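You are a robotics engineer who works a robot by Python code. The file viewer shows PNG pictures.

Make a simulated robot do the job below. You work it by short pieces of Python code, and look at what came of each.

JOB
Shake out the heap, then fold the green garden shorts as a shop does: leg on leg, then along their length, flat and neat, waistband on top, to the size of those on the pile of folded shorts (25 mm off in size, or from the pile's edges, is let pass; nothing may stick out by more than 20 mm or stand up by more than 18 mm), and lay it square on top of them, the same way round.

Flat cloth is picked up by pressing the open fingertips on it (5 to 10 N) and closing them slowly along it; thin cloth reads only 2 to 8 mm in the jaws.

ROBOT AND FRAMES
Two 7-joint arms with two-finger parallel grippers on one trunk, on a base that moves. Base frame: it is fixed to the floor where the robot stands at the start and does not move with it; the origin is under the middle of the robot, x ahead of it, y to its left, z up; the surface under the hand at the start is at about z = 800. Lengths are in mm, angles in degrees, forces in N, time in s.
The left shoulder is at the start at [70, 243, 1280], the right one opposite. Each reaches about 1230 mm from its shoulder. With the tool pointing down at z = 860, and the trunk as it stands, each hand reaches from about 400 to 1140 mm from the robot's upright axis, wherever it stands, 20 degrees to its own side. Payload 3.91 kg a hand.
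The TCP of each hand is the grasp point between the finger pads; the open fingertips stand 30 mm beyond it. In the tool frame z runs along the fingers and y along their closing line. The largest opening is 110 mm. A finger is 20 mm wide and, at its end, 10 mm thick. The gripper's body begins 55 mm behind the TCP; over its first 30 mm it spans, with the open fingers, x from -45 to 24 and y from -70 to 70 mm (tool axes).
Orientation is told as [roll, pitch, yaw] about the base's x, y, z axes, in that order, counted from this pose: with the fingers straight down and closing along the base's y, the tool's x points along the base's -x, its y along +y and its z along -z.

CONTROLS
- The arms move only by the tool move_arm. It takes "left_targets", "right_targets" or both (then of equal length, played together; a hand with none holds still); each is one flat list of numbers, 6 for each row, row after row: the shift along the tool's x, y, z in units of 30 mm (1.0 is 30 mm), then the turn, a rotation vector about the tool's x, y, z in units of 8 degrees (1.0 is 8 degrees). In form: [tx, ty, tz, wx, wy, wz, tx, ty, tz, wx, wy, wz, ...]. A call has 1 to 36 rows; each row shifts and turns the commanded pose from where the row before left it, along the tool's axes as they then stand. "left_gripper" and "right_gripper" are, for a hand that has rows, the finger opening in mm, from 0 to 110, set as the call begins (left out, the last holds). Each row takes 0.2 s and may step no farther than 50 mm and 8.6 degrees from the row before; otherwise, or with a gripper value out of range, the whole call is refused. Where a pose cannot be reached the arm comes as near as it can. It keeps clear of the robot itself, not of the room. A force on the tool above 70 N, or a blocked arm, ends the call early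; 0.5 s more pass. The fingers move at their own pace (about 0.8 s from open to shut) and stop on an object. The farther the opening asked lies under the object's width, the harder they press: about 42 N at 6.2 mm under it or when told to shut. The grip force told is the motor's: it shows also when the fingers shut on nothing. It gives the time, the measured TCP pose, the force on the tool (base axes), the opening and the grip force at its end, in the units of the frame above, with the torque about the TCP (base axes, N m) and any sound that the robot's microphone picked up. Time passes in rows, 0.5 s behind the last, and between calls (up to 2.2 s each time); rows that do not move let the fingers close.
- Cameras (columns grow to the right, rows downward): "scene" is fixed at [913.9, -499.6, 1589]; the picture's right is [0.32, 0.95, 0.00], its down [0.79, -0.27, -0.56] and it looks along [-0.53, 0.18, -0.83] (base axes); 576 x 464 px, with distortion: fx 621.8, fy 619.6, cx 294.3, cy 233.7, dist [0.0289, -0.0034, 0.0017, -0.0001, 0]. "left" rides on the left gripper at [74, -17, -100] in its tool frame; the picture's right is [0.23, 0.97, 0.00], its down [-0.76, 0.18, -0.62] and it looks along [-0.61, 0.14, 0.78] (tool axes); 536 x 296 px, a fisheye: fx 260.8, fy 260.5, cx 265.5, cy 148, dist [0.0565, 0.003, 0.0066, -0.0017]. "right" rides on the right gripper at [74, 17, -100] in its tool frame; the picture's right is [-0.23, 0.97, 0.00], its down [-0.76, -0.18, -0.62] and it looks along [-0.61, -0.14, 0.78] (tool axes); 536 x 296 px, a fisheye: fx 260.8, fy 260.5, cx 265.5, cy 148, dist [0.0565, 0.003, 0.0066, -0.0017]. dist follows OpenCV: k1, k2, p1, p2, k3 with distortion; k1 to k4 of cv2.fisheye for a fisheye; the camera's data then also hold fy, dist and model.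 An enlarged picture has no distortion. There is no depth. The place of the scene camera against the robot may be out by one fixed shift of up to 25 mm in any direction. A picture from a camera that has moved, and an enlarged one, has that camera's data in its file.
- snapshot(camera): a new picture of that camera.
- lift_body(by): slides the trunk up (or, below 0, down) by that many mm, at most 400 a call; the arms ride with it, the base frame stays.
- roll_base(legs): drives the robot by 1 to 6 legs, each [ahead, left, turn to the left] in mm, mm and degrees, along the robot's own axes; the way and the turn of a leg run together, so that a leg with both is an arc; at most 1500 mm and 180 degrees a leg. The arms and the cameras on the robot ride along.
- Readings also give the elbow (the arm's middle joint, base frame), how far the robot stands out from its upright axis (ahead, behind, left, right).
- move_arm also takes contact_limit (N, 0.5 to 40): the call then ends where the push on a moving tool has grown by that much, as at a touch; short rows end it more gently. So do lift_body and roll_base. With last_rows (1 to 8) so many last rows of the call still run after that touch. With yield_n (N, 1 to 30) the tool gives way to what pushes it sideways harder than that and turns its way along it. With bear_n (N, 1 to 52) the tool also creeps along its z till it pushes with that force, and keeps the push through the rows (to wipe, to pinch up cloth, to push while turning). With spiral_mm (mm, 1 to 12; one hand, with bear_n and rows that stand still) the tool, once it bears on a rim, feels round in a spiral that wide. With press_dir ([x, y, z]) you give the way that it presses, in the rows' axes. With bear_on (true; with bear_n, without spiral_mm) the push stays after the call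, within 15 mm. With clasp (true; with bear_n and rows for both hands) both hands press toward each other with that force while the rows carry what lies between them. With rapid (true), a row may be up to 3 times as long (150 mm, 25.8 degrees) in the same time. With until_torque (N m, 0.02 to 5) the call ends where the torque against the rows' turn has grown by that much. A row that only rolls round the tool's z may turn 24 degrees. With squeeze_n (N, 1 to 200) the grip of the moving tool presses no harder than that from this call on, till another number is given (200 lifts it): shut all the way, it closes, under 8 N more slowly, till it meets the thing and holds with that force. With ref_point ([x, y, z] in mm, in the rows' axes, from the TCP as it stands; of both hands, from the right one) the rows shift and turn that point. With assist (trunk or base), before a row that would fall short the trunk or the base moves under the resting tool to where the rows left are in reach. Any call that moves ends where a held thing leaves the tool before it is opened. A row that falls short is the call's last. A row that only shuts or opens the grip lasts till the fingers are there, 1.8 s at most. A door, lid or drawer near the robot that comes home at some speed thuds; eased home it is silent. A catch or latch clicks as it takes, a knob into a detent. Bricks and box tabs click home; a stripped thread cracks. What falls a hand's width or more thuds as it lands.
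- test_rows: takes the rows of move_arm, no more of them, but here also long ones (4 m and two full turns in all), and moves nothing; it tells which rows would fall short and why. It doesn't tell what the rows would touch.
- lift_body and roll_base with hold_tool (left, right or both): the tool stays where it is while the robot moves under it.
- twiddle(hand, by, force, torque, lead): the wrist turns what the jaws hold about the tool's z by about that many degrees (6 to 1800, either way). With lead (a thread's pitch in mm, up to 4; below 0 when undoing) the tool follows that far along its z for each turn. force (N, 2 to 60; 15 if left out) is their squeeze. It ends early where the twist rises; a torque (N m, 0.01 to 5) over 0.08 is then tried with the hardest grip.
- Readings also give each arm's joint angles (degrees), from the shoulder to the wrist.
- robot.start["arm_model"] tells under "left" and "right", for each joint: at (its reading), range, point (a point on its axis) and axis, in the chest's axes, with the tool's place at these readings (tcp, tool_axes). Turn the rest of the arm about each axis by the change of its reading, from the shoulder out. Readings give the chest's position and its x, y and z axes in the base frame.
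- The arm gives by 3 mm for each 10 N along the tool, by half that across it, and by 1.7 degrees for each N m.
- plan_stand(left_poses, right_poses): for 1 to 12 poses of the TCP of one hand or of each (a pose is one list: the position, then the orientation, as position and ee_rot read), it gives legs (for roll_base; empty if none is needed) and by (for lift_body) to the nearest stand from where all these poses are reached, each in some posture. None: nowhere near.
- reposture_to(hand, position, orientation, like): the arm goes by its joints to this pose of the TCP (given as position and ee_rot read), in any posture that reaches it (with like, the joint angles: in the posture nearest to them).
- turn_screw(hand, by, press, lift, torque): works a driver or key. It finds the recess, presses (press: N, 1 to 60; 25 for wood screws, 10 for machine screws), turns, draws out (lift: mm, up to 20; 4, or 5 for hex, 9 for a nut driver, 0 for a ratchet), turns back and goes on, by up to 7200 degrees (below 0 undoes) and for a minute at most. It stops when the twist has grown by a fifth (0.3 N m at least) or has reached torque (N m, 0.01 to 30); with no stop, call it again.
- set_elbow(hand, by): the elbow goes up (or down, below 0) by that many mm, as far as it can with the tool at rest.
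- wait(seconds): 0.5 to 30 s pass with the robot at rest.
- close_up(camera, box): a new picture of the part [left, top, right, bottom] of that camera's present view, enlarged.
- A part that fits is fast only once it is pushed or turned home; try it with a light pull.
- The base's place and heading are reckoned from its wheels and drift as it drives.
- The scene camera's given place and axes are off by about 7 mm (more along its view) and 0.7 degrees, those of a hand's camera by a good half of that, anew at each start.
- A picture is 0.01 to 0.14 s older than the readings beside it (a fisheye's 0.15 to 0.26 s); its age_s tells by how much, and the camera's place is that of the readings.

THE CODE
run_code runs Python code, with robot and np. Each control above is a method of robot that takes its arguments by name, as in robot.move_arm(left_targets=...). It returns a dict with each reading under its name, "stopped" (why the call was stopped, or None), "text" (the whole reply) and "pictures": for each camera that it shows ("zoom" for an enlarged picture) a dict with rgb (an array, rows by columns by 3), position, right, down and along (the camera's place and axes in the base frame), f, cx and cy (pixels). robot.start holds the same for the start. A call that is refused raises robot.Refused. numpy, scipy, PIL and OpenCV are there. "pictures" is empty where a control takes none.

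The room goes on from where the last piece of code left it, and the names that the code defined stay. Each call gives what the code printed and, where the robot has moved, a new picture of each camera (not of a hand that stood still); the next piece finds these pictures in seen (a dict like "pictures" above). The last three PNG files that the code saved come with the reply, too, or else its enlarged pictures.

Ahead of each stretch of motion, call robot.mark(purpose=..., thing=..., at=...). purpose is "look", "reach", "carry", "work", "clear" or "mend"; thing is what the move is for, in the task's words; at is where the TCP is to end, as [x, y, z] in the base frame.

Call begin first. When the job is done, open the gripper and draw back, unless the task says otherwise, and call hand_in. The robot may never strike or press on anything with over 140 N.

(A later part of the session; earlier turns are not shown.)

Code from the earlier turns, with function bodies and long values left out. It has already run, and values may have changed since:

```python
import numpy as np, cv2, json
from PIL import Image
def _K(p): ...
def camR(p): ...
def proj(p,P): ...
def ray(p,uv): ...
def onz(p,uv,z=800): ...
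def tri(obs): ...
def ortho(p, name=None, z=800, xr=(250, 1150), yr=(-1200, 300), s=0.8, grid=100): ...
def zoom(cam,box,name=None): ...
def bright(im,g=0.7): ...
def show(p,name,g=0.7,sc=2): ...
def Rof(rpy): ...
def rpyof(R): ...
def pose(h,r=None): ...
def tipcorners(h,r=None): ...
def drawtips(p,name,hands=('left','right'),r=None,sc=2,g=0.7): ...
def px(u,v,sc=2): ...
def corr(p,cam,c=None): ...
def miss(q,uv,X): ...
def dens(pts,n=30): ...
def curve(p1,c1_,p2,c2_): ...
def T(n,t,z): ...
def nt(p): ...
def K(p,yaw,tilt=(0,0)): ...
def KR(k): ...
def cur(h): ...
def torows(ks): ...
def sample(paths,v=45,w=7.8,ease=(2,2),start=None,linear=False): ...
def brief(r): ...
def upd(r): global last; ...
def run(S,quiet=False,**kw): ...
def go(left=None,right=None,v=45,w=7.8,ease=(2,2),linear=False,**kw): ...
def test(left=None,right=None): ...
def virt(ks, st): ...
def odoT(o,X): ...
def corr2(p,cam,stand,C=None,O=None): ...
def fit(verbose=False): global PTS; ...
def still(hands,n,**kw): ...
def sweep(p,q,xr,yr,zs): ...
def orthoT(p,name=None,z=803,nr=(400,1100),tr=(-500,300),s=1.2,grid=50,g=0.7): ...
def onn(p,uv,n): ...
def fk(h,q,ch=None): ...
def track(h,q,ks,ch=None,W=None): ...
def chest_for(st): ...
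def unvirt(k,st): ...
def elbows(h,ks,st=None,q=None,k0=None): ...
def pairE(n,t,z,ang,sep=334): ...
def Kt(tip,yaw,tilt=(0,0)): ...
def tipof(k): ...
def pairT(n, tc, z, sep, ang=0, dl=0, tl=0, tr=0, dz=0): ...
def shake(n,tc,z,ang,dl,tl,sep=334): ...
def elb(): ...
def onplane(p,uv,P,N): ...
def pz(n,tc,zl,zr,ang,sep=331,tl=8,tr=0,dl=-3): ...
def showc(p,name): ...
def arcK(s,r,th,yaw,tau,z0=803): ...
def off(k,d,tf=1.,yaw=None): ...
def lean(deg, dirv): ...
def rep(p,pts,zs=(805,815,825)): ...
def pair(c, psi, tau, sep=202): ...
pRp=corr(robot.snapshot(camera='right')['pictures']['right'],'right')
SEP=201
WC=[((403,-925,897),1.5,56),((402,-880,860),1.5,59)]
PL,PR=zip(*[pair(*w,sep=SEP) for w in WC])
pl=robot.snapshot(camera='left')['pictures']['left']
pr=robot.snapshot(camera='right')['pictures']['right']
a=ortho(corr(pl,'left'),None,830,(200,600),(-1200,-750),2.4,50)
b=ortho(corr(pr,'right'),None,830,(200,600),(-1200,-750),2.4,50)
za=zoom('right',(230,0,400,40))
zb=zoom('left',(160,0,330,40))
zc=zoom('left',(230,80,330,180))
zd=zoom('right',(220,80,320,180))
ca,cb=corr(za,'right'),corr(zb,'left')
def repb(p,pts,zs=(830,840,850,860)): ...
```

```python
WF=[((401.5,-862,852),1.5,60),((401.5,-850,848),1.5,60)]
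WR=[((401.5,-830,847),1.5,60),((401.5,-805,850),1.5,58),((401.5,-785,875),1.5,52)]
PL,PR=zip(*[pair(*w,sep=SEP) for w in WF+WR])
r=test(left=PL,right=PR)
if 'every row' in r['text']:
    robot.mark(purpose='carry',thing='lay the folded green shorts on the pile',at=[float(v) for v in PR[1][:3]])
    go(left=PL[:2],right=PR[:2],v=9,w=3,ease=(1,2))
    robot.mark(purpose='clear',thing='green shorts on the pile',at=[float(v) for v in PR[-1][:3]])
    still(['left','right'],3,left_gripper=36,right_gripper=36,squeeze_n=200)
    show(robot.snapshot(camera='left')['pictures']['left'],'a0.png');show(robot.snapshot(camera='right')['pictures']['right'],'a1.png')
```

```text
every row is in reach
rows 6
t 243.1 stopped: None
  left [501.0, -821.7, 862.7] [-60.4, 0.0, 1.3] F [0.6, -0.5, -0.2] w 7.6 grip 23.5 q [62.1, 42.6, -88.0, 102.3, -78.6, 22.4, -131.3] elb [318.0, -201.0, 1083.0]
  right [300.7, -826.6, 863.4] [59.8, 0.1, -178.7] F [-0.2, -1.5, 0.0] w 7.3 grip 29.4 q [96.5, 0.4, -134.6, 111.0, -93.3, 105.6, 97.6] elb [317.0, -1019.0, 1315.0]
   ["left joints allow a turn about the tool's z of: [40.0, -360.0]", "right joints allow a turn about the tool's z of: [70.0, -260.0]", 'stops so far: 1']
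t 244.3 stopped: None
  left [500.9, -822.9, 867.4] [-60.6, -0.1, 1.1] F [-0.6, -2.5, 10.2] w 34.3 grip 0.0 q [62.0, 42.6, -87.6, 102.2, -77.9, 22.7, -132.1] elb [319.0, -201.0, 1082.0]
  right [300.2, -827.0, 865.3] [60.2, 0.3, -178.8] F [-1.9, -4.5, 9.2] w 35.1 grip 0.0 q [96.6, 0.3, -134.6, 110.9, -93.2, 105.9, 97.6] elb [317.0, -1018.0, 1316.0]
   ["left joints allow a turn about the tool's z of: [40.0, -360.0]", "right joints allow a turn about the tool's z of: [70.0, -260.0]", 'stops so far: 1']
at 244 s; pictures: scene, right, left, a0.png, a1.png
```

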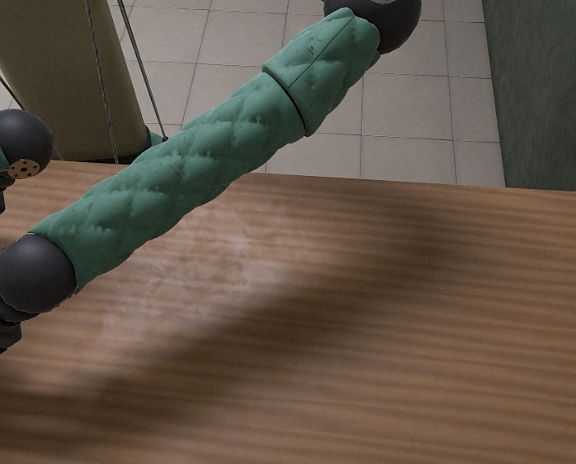

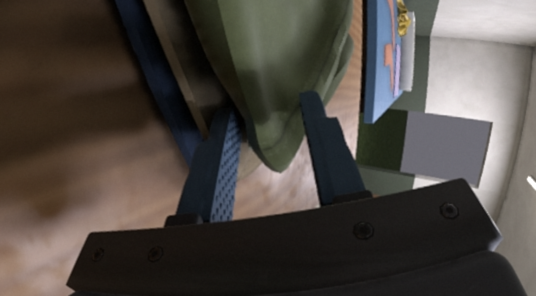

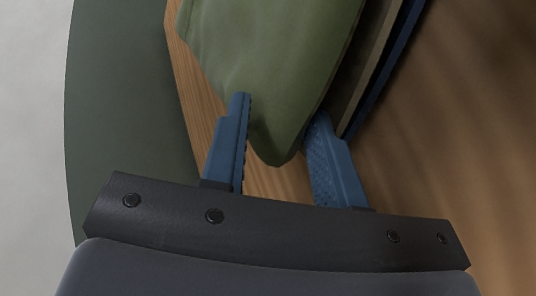

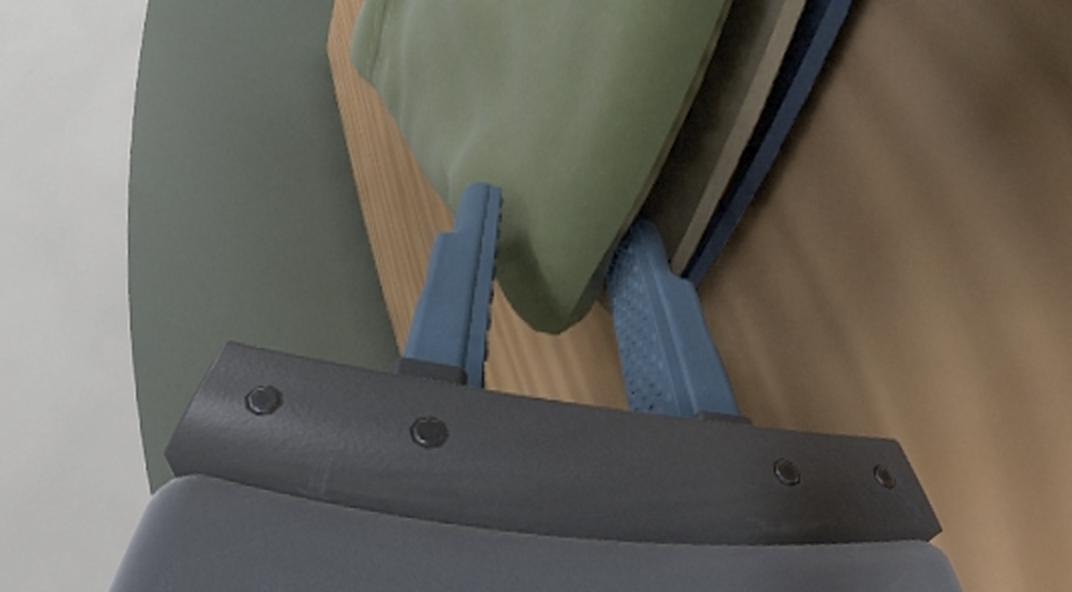

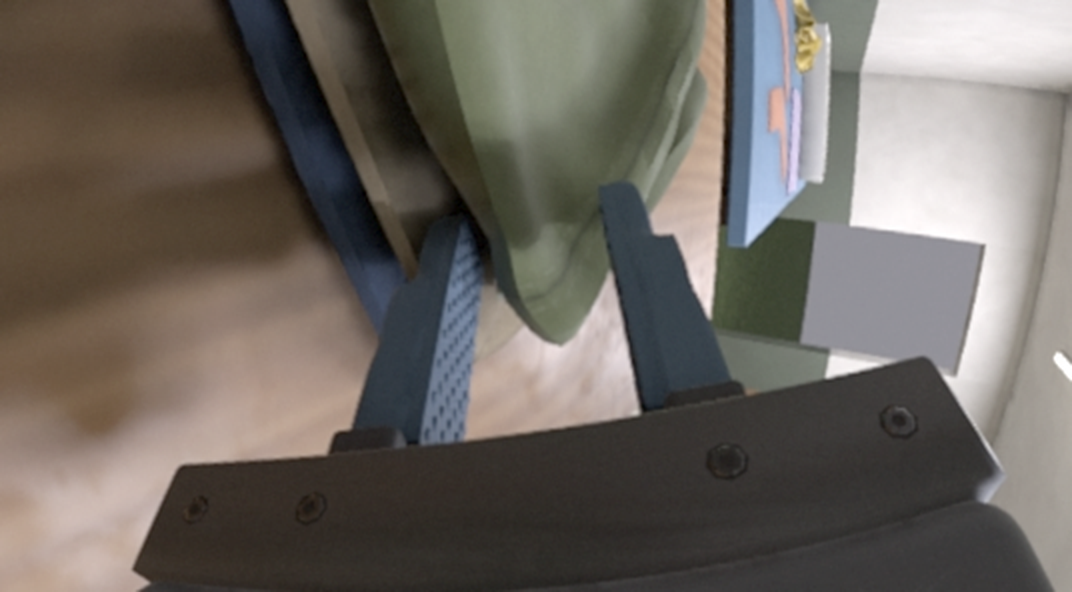

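```python
kl,kr=cur('left'),cur('right')
D=[np.array([0,1,7.]),np.array([0,20,10.]),np.array([0,50,16.])]
robot.mark(purpose='clear',thing='green shorts on the pile',at=[float(v) for v in kr[:3]+D[-1]])
go(left=[off(kl,d) for d in D],right=[off(kr,d) for d in D],v=9,ease=(1,1))
pl1=robot.snapshot(camera='left')['pictures']['left'];pr1=robot.snapshot(camera='right')['pictures']['right']
show(pl1,'a0.png');show(pr1,'a1.png')
```

```text
rows 8
t 246.4 stopped: None
  left [501.0, -771.8, 879.8] [-60.1, 0.1, 1.2] F [0.8, 0.4, 0.3] w 35.6 grip 0.0 q [61.4, 47.6, -86.0, 105.2, -74.7, 24.7, -135.4] elb [297.0, -160.0, 1096.0]
  right [300.6, -776.6, 880.1] [59.8, 0.1, -178.8] F [-0.7, -1.0, -1.2] w 36.5 grip 0.1 q [98.7, -5.2, -133.8, 108.9, -87.7, 104.3, 98.1] elb [322.0, -965.0, 1337.0]
   ["left joints allow a turn about the tool's z of: [40.0, -360.0]", "right joints allow a turn about the tool's z of: [70.0, -260.0]", 'stops so far: 1']
at 246 s; pictures: scene, right, left, a0.png, a1.png
```

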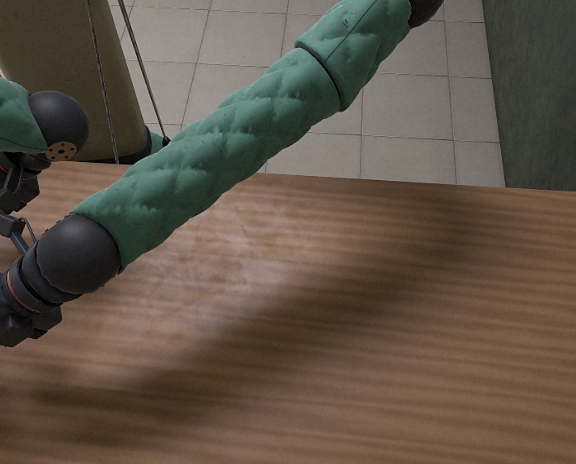

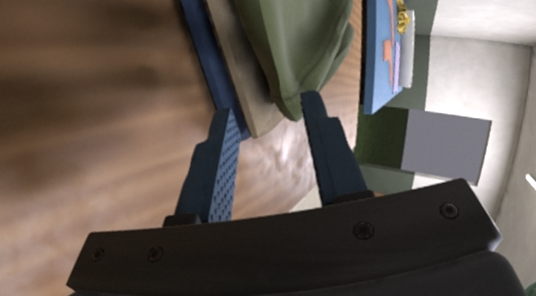

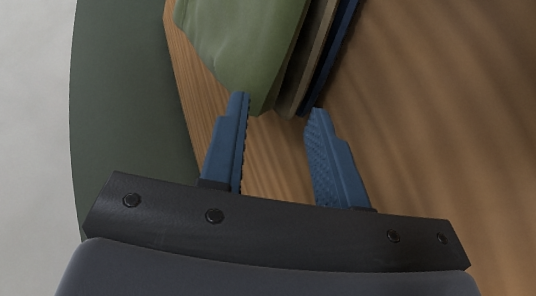

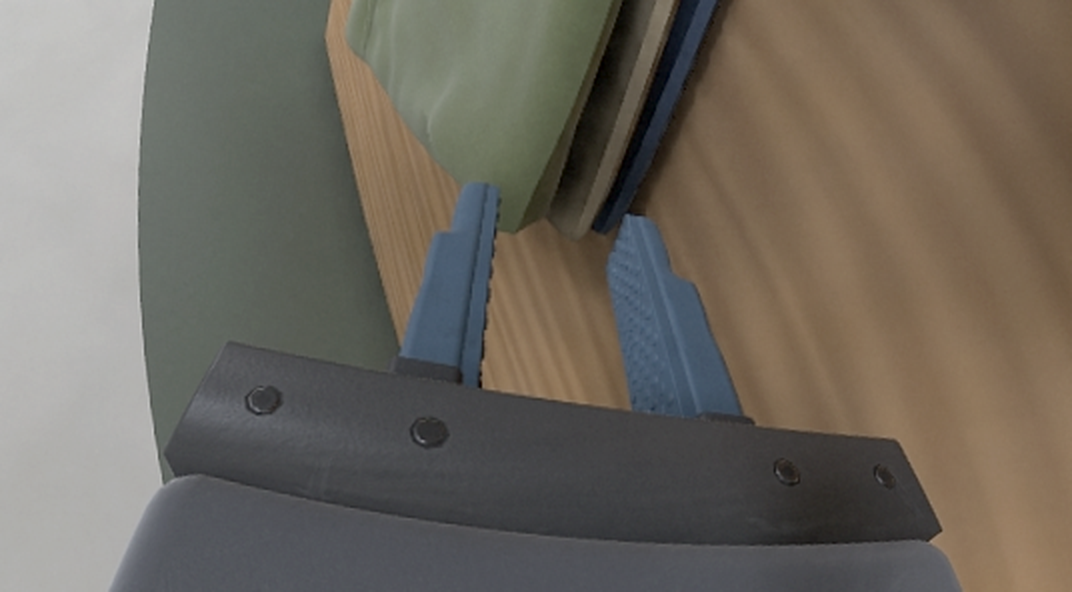

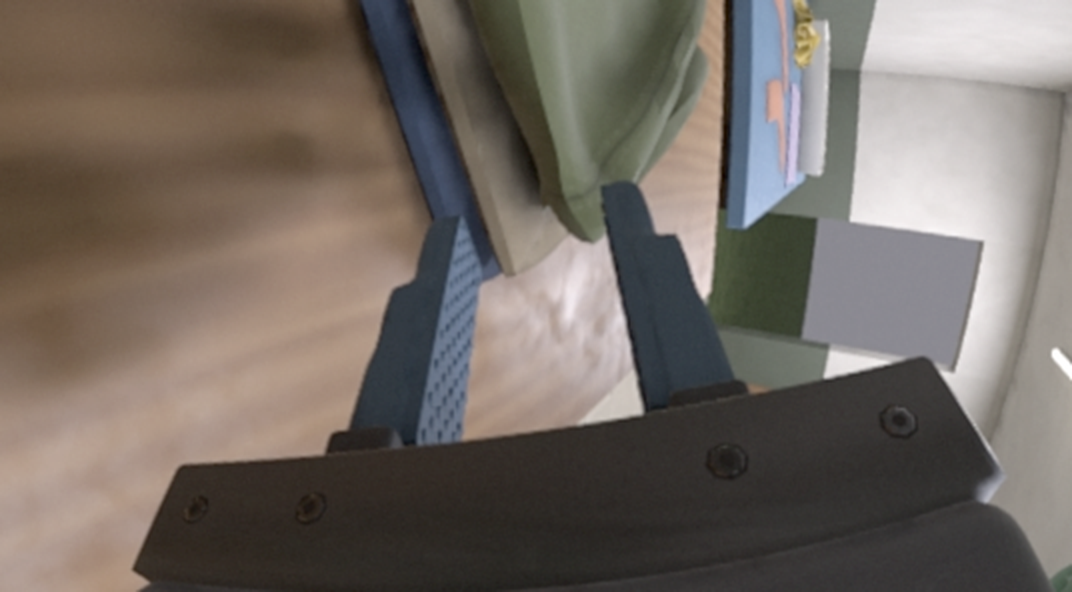

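```python
LOW={}
LOW['l1']=corr(zoom('left',(160,0,370,130)),'left');LOW['r1']=corr(zoom('right',(170,0,380,130)),'right')
LOW['l2']=corr(zoom('left',(150,0,350,20)),'left');LOW['r2']=corr(zoom('right',(180,0,380,20)),'right')
LOW['l3']=corr(zoom('left',(165,0,255,100)),'left');LOW['r3']=corr(zoom('right',(280,0,370,110)),'right')
def rot(p,k,name,g=0.65):
    Image.fromarray(np.rot90(bright(p['rgb'],g),k).copy()).resize((1072,1072),Image.LANCZOS).save(name)
rot(LOW['l2'],-1,'a0.png');rot(LOW['r2'],1,'a1.png');rot(LOW['r1'],1,'a2.png')
```

```text
at 246 s; pictures: a0.png, a1.png, a2.png
```

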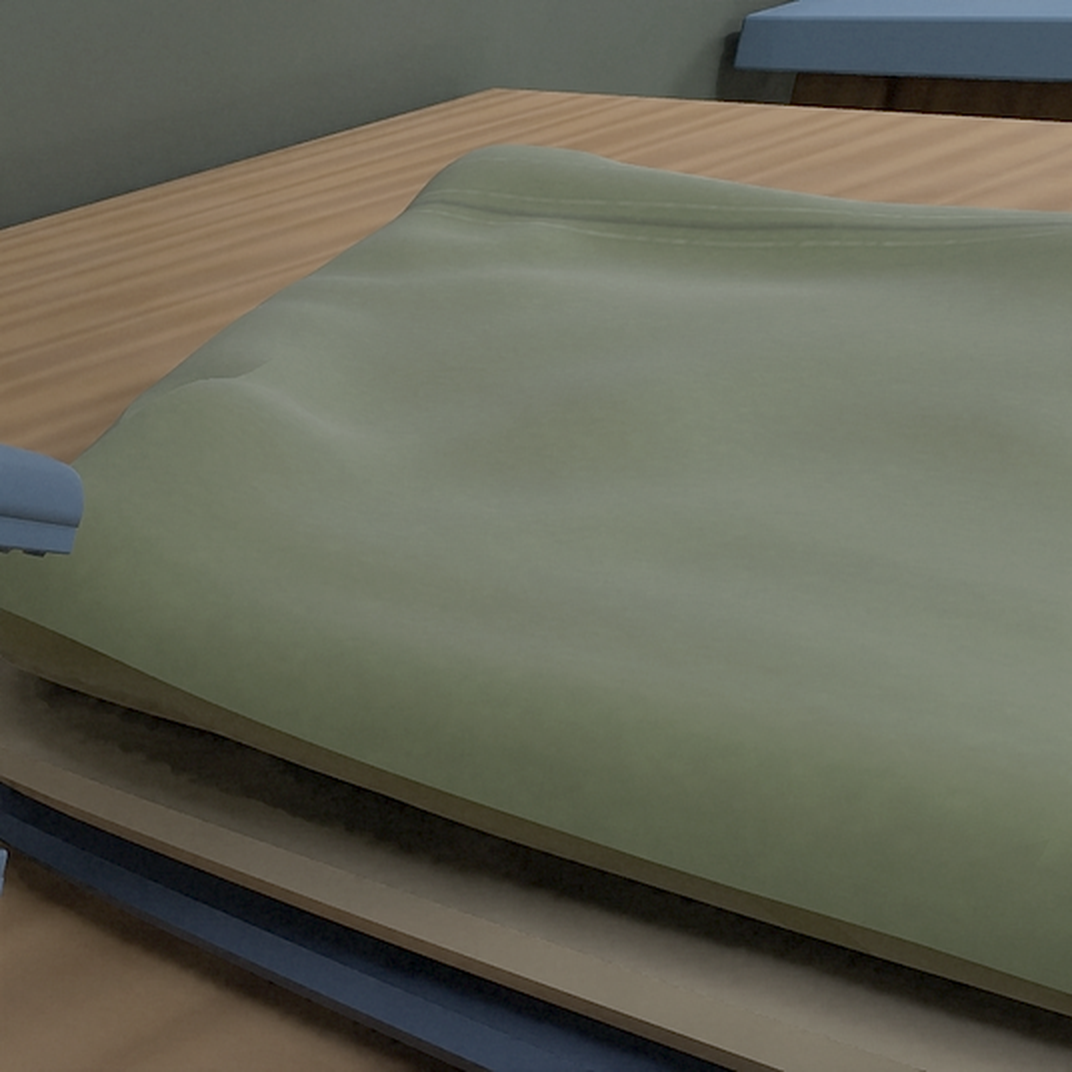

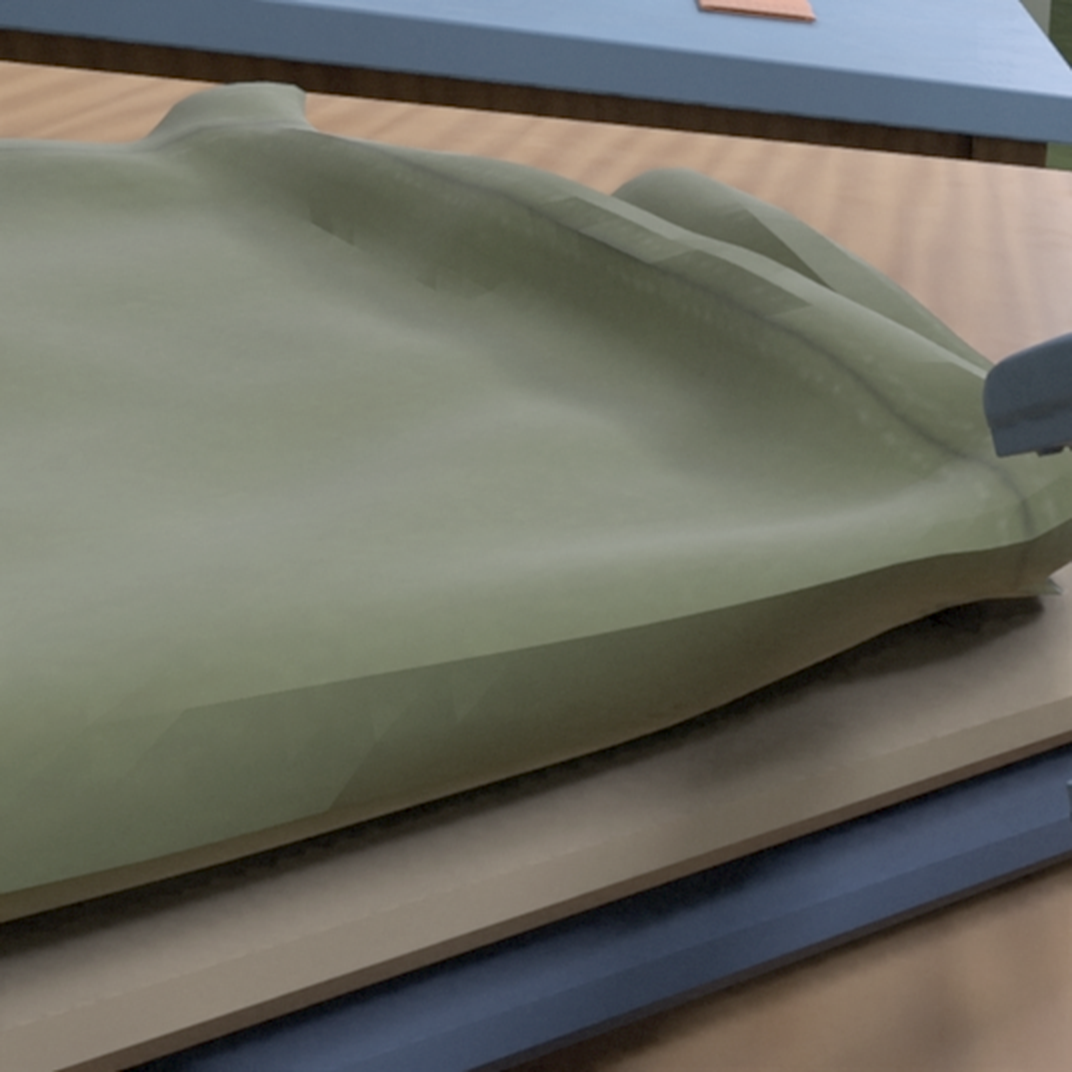

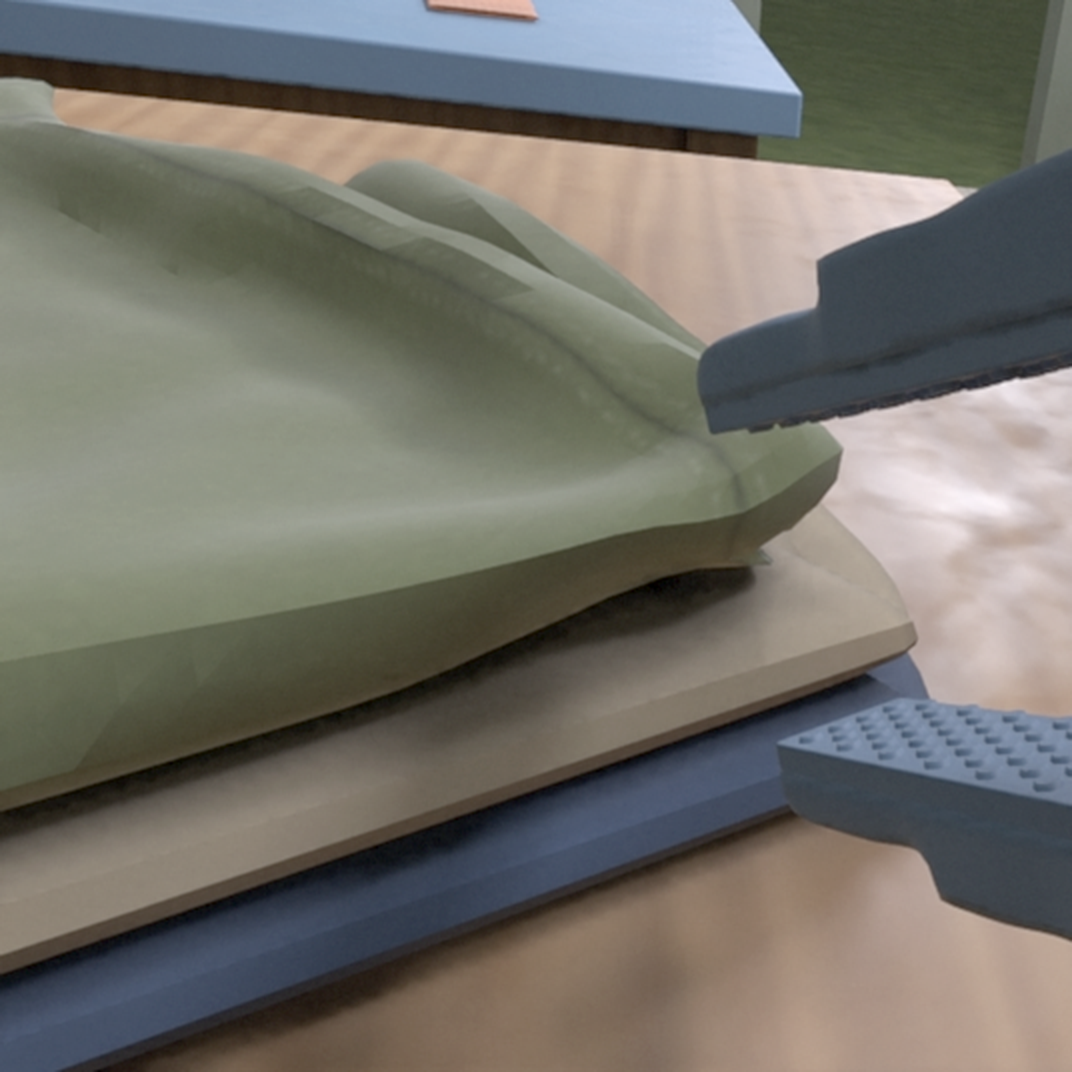

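```python
WU=[((401.5,-795,905),1.5,50),((401.5,-850,990),1.5,28),((401.5,-945,1035),1.5,4)]
PL,PR=zip(*[pair(*w,sep=205) for w in WU])
r=test(left=PL,right=PR)
if 'every row' in r['text']:
    robot.mark(purpose='clear',thing='green shorts on the pile',at=[float(v) for v in PR[-1][:3]])
    go(left=PL,right=PR,v=35,w=6)
    TOP={'l':corr(zoom('left',(150,0,400,40)),'left'),'r':corr(zoom('right',(140,0,390,40)),'right')}
    show(TOP['l'],'a0.png');show(TOP['r'],'a1.png')
    a=ortho(TOP['l'],None,845,(200,600),(-1150,-780),2.6,50);b=ortho(TOP['r'],None,845,(200,600),(-1150,-780),2.6,50)
    a[520:]=b[520:];Image.fromarray(bright(a,0.7)).save('a2.png')
```

```text
every row is in reach
rows 12
t 250.0 stopped: None
  left [504.4, -941.1, 1064.3] [-4.1, 0.1, 1.8] F [0.0, 0.0, 0.0] w 35.6 grip 0.0 q [96.7, 18.1, -100.5, 93.4, -84.4, 76.9, -92.1] elb [422.0, -433.0, 1335.0]
  right [298.6, -945.3, 1064.9] [4.0, 0.0, -178.5] F [-0.5, -0.2, -0.3] w 36.5 grip 0.0 q [111.3, 45.0, -116.5, 130.7, -87.6, 75.7, 68.7] elb [86.0, -1361.0, 1412.0]
   ["left joints allow a turn about the tool's z of: [70.0, -270.0]", "right joints allow a turn about the tool's z of: [100.0, -240.0]", 'stops so far: 1']
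at 250 s; pictures: scene, right, left, a0.png, a1.png, a2.png
```

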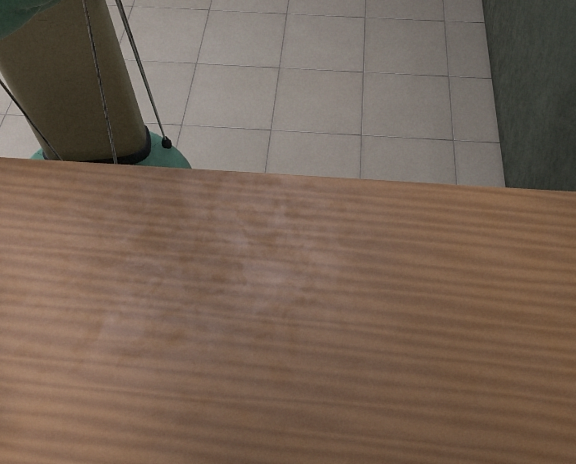

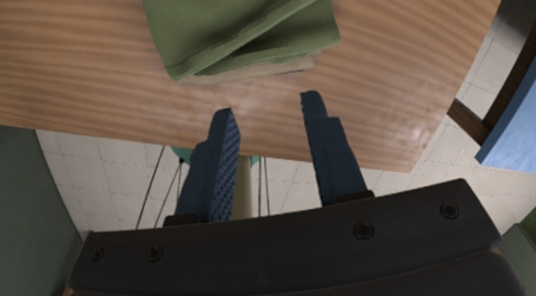

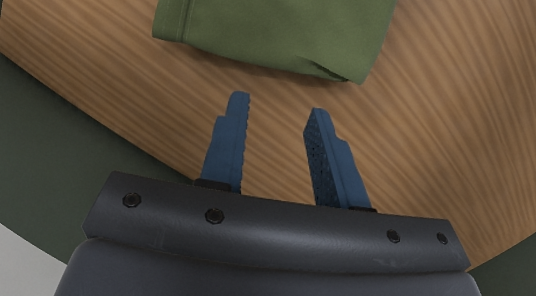

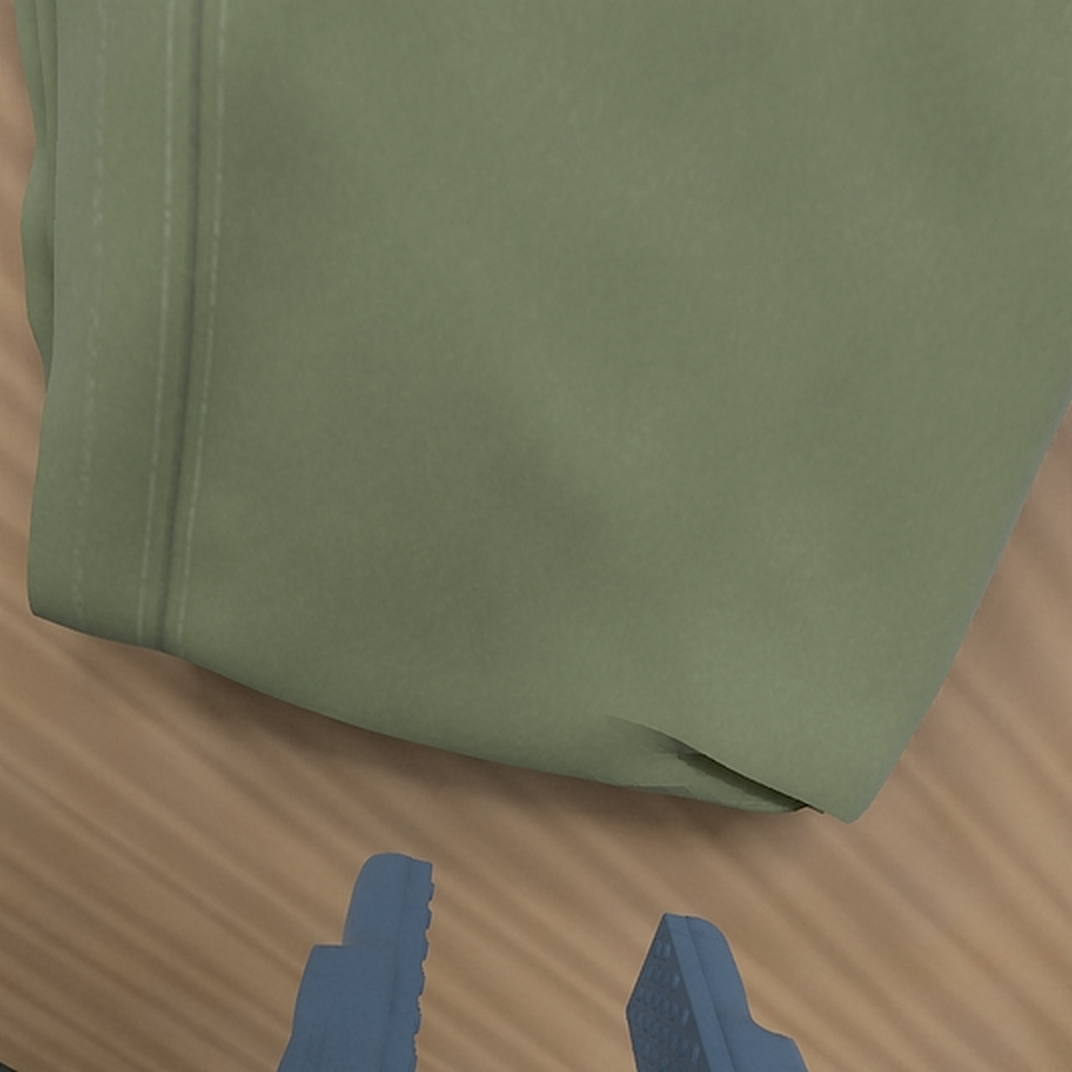

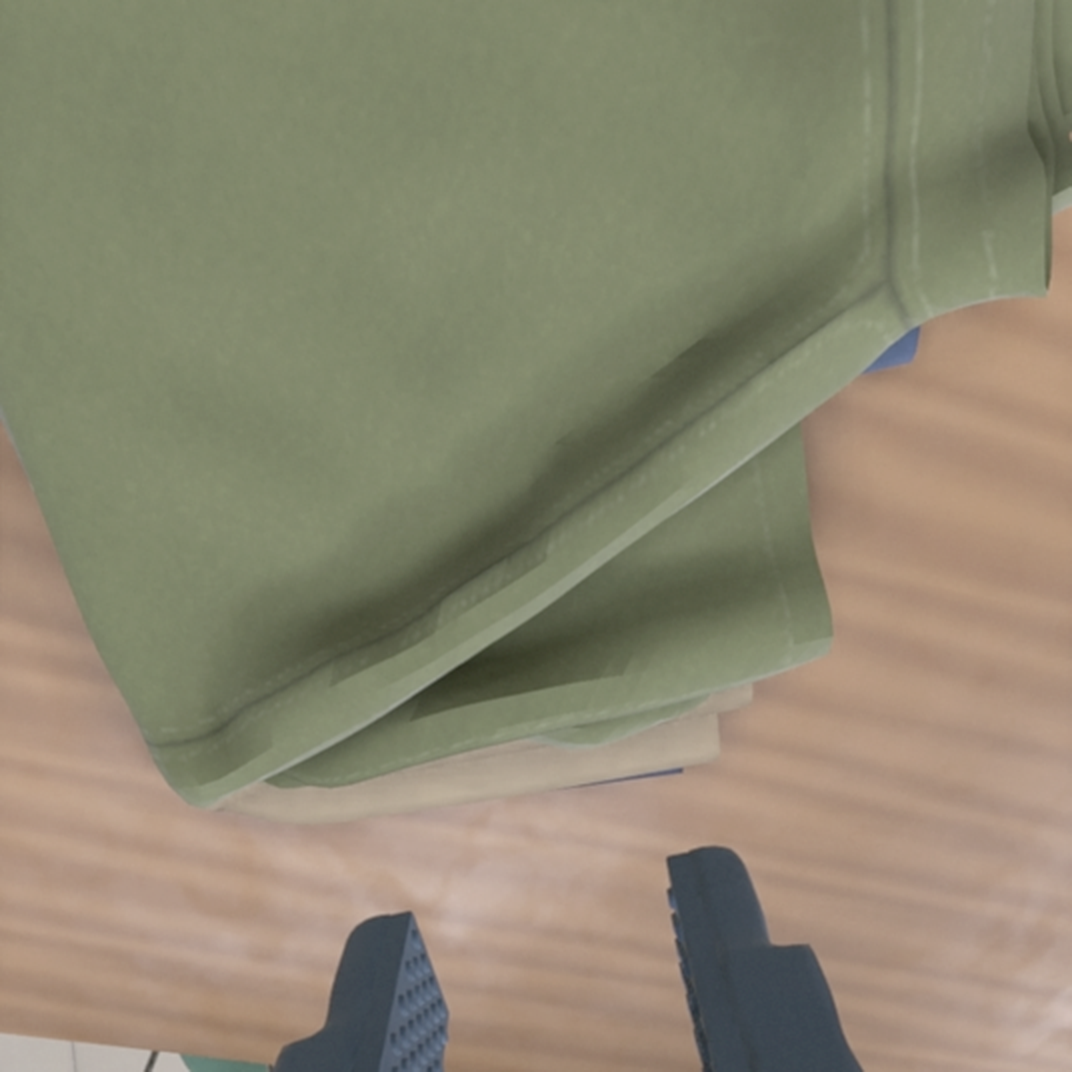

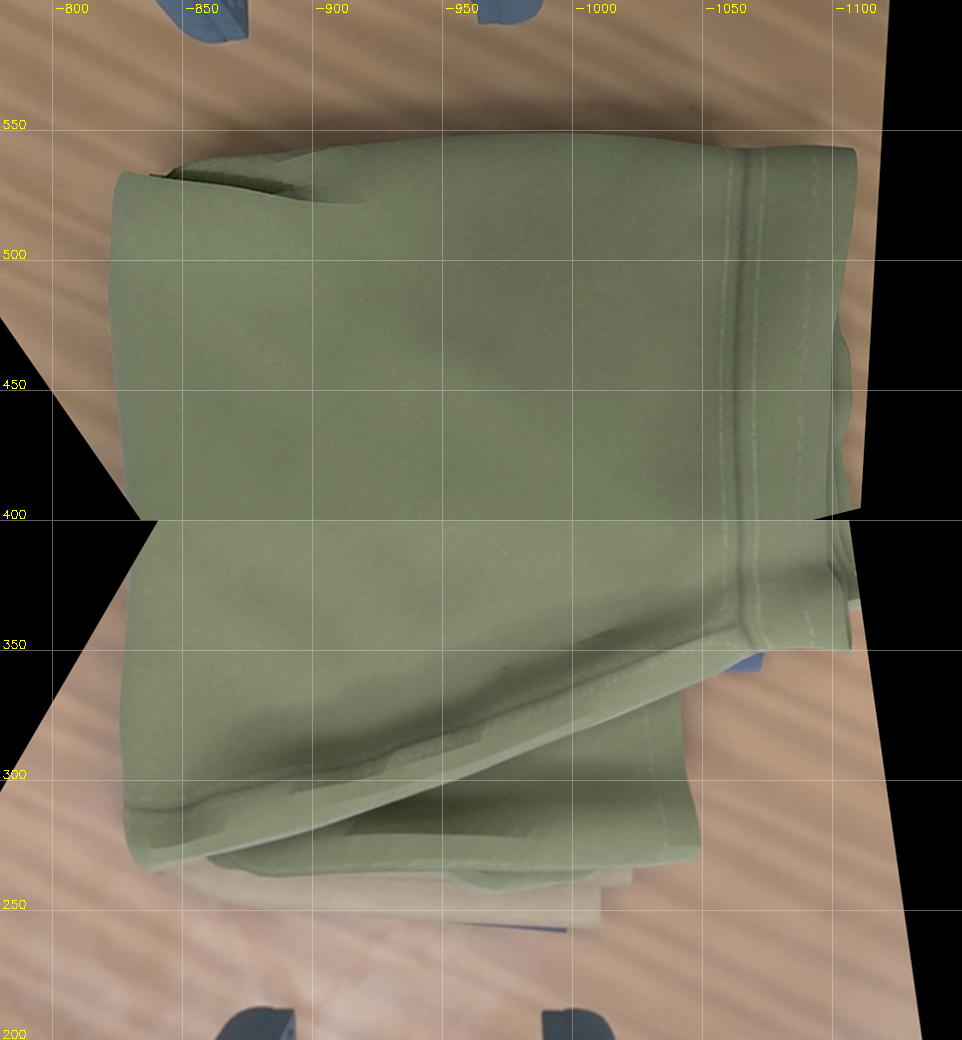

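```python
TOP['l1']=corr(zoom('left',(130,0,250,40)),'left');TOP['l2']=corr(zoom('left',(215,0,335,60)),'left');TOP['l3']=corr(zoom('left',(300,0,420,70)),'left')
TOP['r1']=corr(zoom('right',(125,0,245,70)),'right');TOP['r2']=corr(zoom('right',(190,0,310,60)),'right');TOP['r3']=corr(zoom('right',(255,0,375,40)),'right')
TOP['lw']=corr(zoom('left',(100,0,440,5)),'left');TOP['rw']=corr(zoom('right',(100,0,440,5)),'right')
show(TOP['lw'],'a0.png');show(TOP['rw'],'a1.png');show(TOP['r3'],'a2.png')
for k in('l','r'):print(TOP[k]['position'])
for k in('l1','r1'):print(LOW[k]['position'])
```

```text
[ 430.57831902 -960.37144716 1165.14766959]
[ 372.46150276 -951.84617426 1157.75448482]
[ 425.05315903 -699.39438385  951.0768623 ]
[ 372.55527546 -703.57862059  939.49213035]
at 250 s; pictures: a0.png, a1.png, a2.png
```

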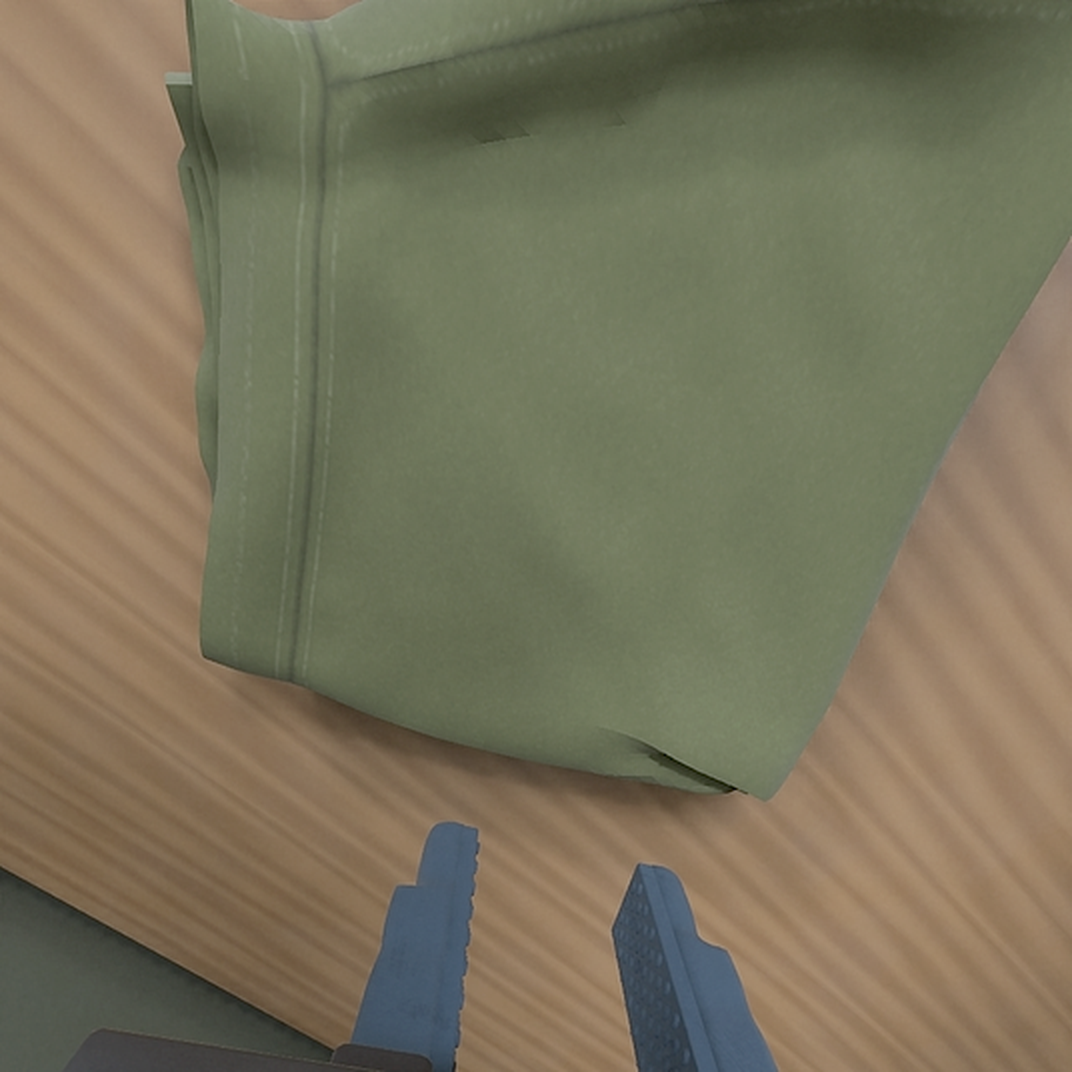

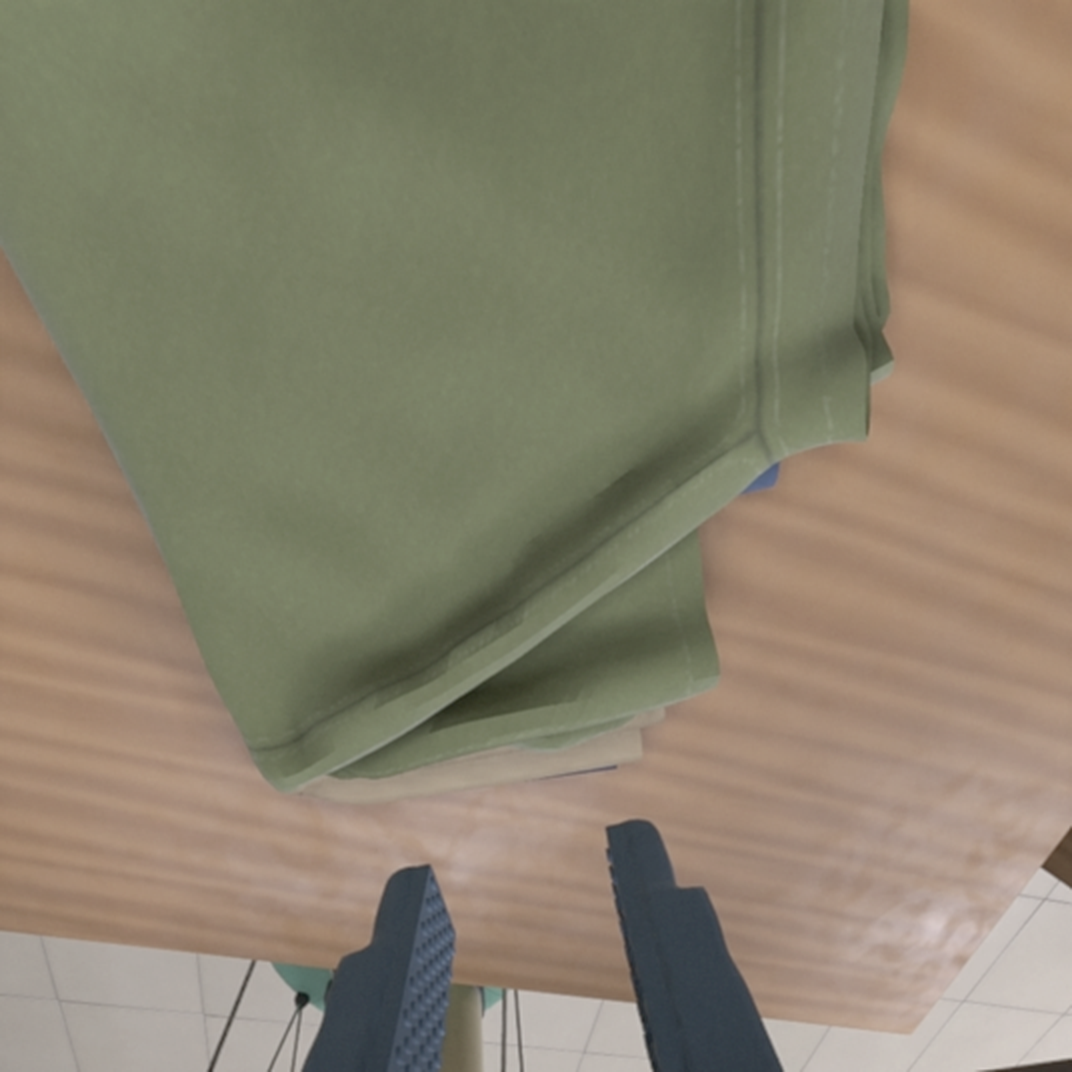

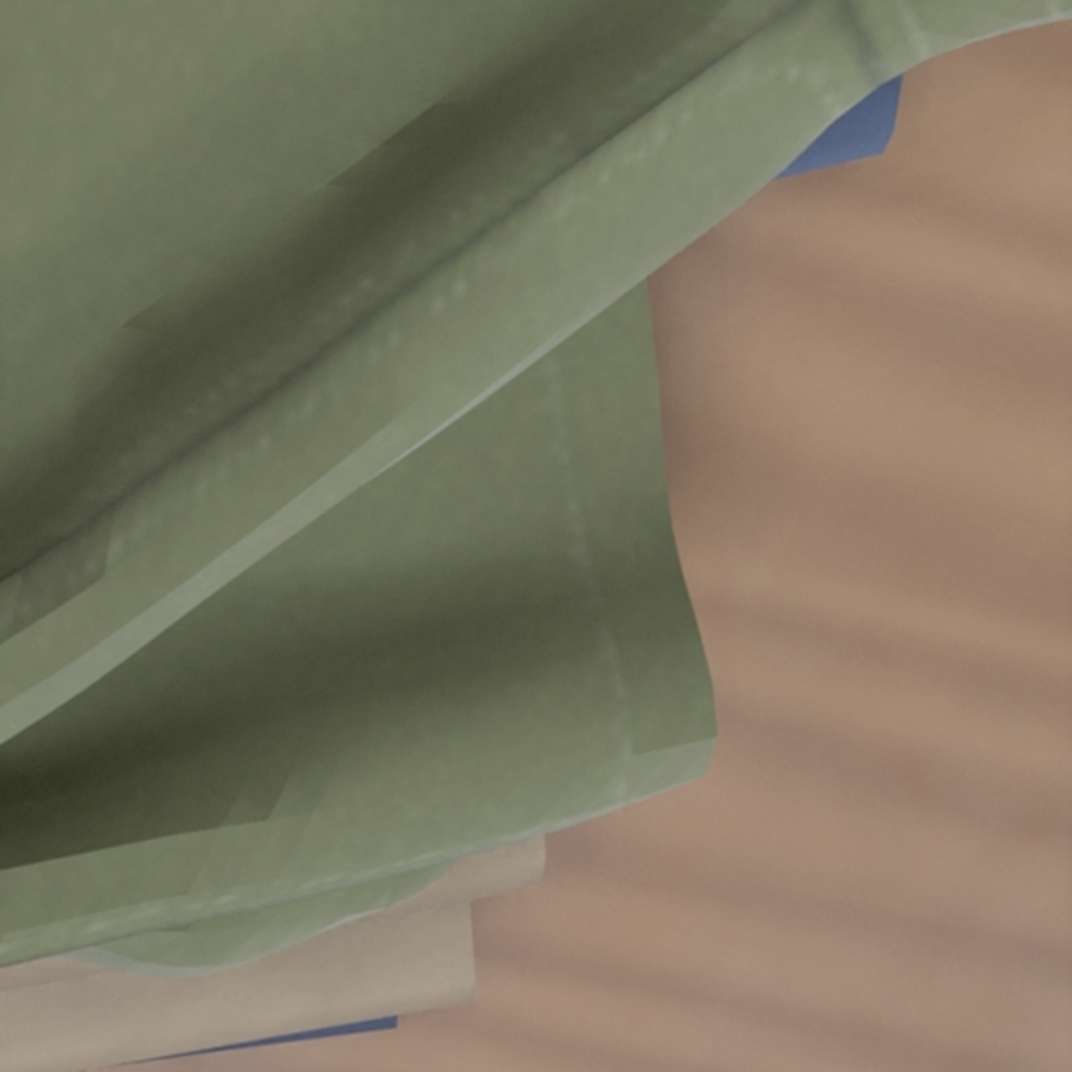

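```python
def LR(k,X,Y): return (LOW[k],px(1071-Y,X))
def LLf(k,X,Y): return (LOW[k],px(Y,1071-X))
def TT(k,u,v): return (TOP[k],px(u,v))
for nm,o in {'waist near corner':[LR('r2',303,92),TT('rw',868,440)],'seam junction':[LR('r2',235,125),TT('rw',758,432)],'leg hem corner':[LR('r2',675,168),TT('rw',718,672)],
 'side seam at fold':[LR('r2',1028,520),TT('rw',250,748)],'fold near tip':[LR('r1',843,452),TT('rw',283,792)],
 'far waist':[LLf('l2',500,146),TT('lw',202,630)],'wb seam far':[LLf('l2',425,207),TT('lw',293,681)],'crease':[LLf('l2',255,371),TT('lw',603,729)],
 'rim facet':[LR('r2',765,316),TT('r',330,686)],'leg facet':[LR('r2',745,210),TT('r',622,675)],'hollow facet':[LR('r2',310,222),TT('r',650,378)]}.items():
    print(nm,*tri(o))
# curve triangulation: top-view points against a low-view polyline
def curve(topk,pts,lowobs):
    p=lowobs[0][0];C=np.array([o[1] for o in lowobs]);Cs=np.vstack([np.linspace(a,b,60) for a,b in zip(C[:-1],C[1:])])
    for uv in pts:
        zs=np.arange(815,900,0.5);P=np.array([onz(TOP[topk],px(*uv),z)[0] for z in zs]);U=proj(p,P)
        d=np.linalg.norm(U[:,None]-Cs[None],axis=2).min(1);i=d.argmin();print('  ',P[i].round(),round(d[i],1))
print('side seam')
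curve('r',[(215,728),(290,675),(380,638),(440,598),(550,528),(660,446),(770,366),(850,310)],[LR('r2',*q) for q in [(1030,520),(1000,475),(940,445),(880,402),(850,365),(770,320),(660,268),(560,225),(470,188),(400,160),(340,140),(290,128)]])
print('waistband seam')
curve('lw',[(297,640),(305,560),(315,450),(319,350),(322,250)],[LLf('l2',*q) for q in [(425,207),(470,204),(530,211),(600,220),(700,226),(800,229),(900,229),(1000,225),(1070,220)]])
print('waist edge')
curve('lw',[(202,630),(208,560),(215,480),(219,400),(219,300)],[LLf('l2',*q) for q in [(470,152),(500,146),(560,149),(620,163),(700,178),(800,195),(900,206),(1000,210),(1070,212)]])
```

```text
waist near corner [  349.7 -1101.4   857.1] [0.1, 0.1]
seam junction [  363.  -1059.9   858.5] [2.5, 2.5]
leg hem corner [  278.7 -1046.1   853. ] [0.1, 0.1]
side seam at fold [ 294.4 -834.2  859.3] [0.1, 0.1]
fold near tip [ 272.3 -840.1  859.8] [0.3, 0.3]
far waist [  525.8 -1101.5   859.9] [0.5, 0.5]
wb seam far [  535.9 -1063.6   853.2] [3.2, 3.2]
crease [ 518.3 -919.4  859.8] [0.1, 0.1]
rim facet [ 304.3 -896.3  868.6] [3.8, 3.8]
leg facet [ 282.7 -980.4  860.8] [0.3, 0.3]
hollow facet [ 356.2 -999.3  854.6] [3.0, 3.0]
side seam
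   [ 294. -855.  860.] 0.3
   [ 306. -885.  868.] 0.6
   [ 309. -913.  866.] 0.5
   [ 316. -932.  866.] 0.5
   [ 326. -966.  864.] 0.3
   [ 339. -998.  864.] 0.1
   [  350. -1029.   863.] 0.3
   [  357. -1050.   860.] 1.9
waistband seam
   [  521. -1062.   854.] 0.1
   [  489. -1061.   851.] 0.4
   [  451. -1060.   850.] 0.4
   [  422. -1060.   852.] 0.4
   [  397. -1061.   851.] 24.2
waist edge
   [  527. -1102.   860.] 0.1
   [  499. -1099.   857.] 0.4
   [  471. -1098.   852.] 0.4
   [  446. -1098.   848.] 0.5
   [  418. -1098.   845.] 0.6
at 250 s; pictures: none, as the robot has not moved
```

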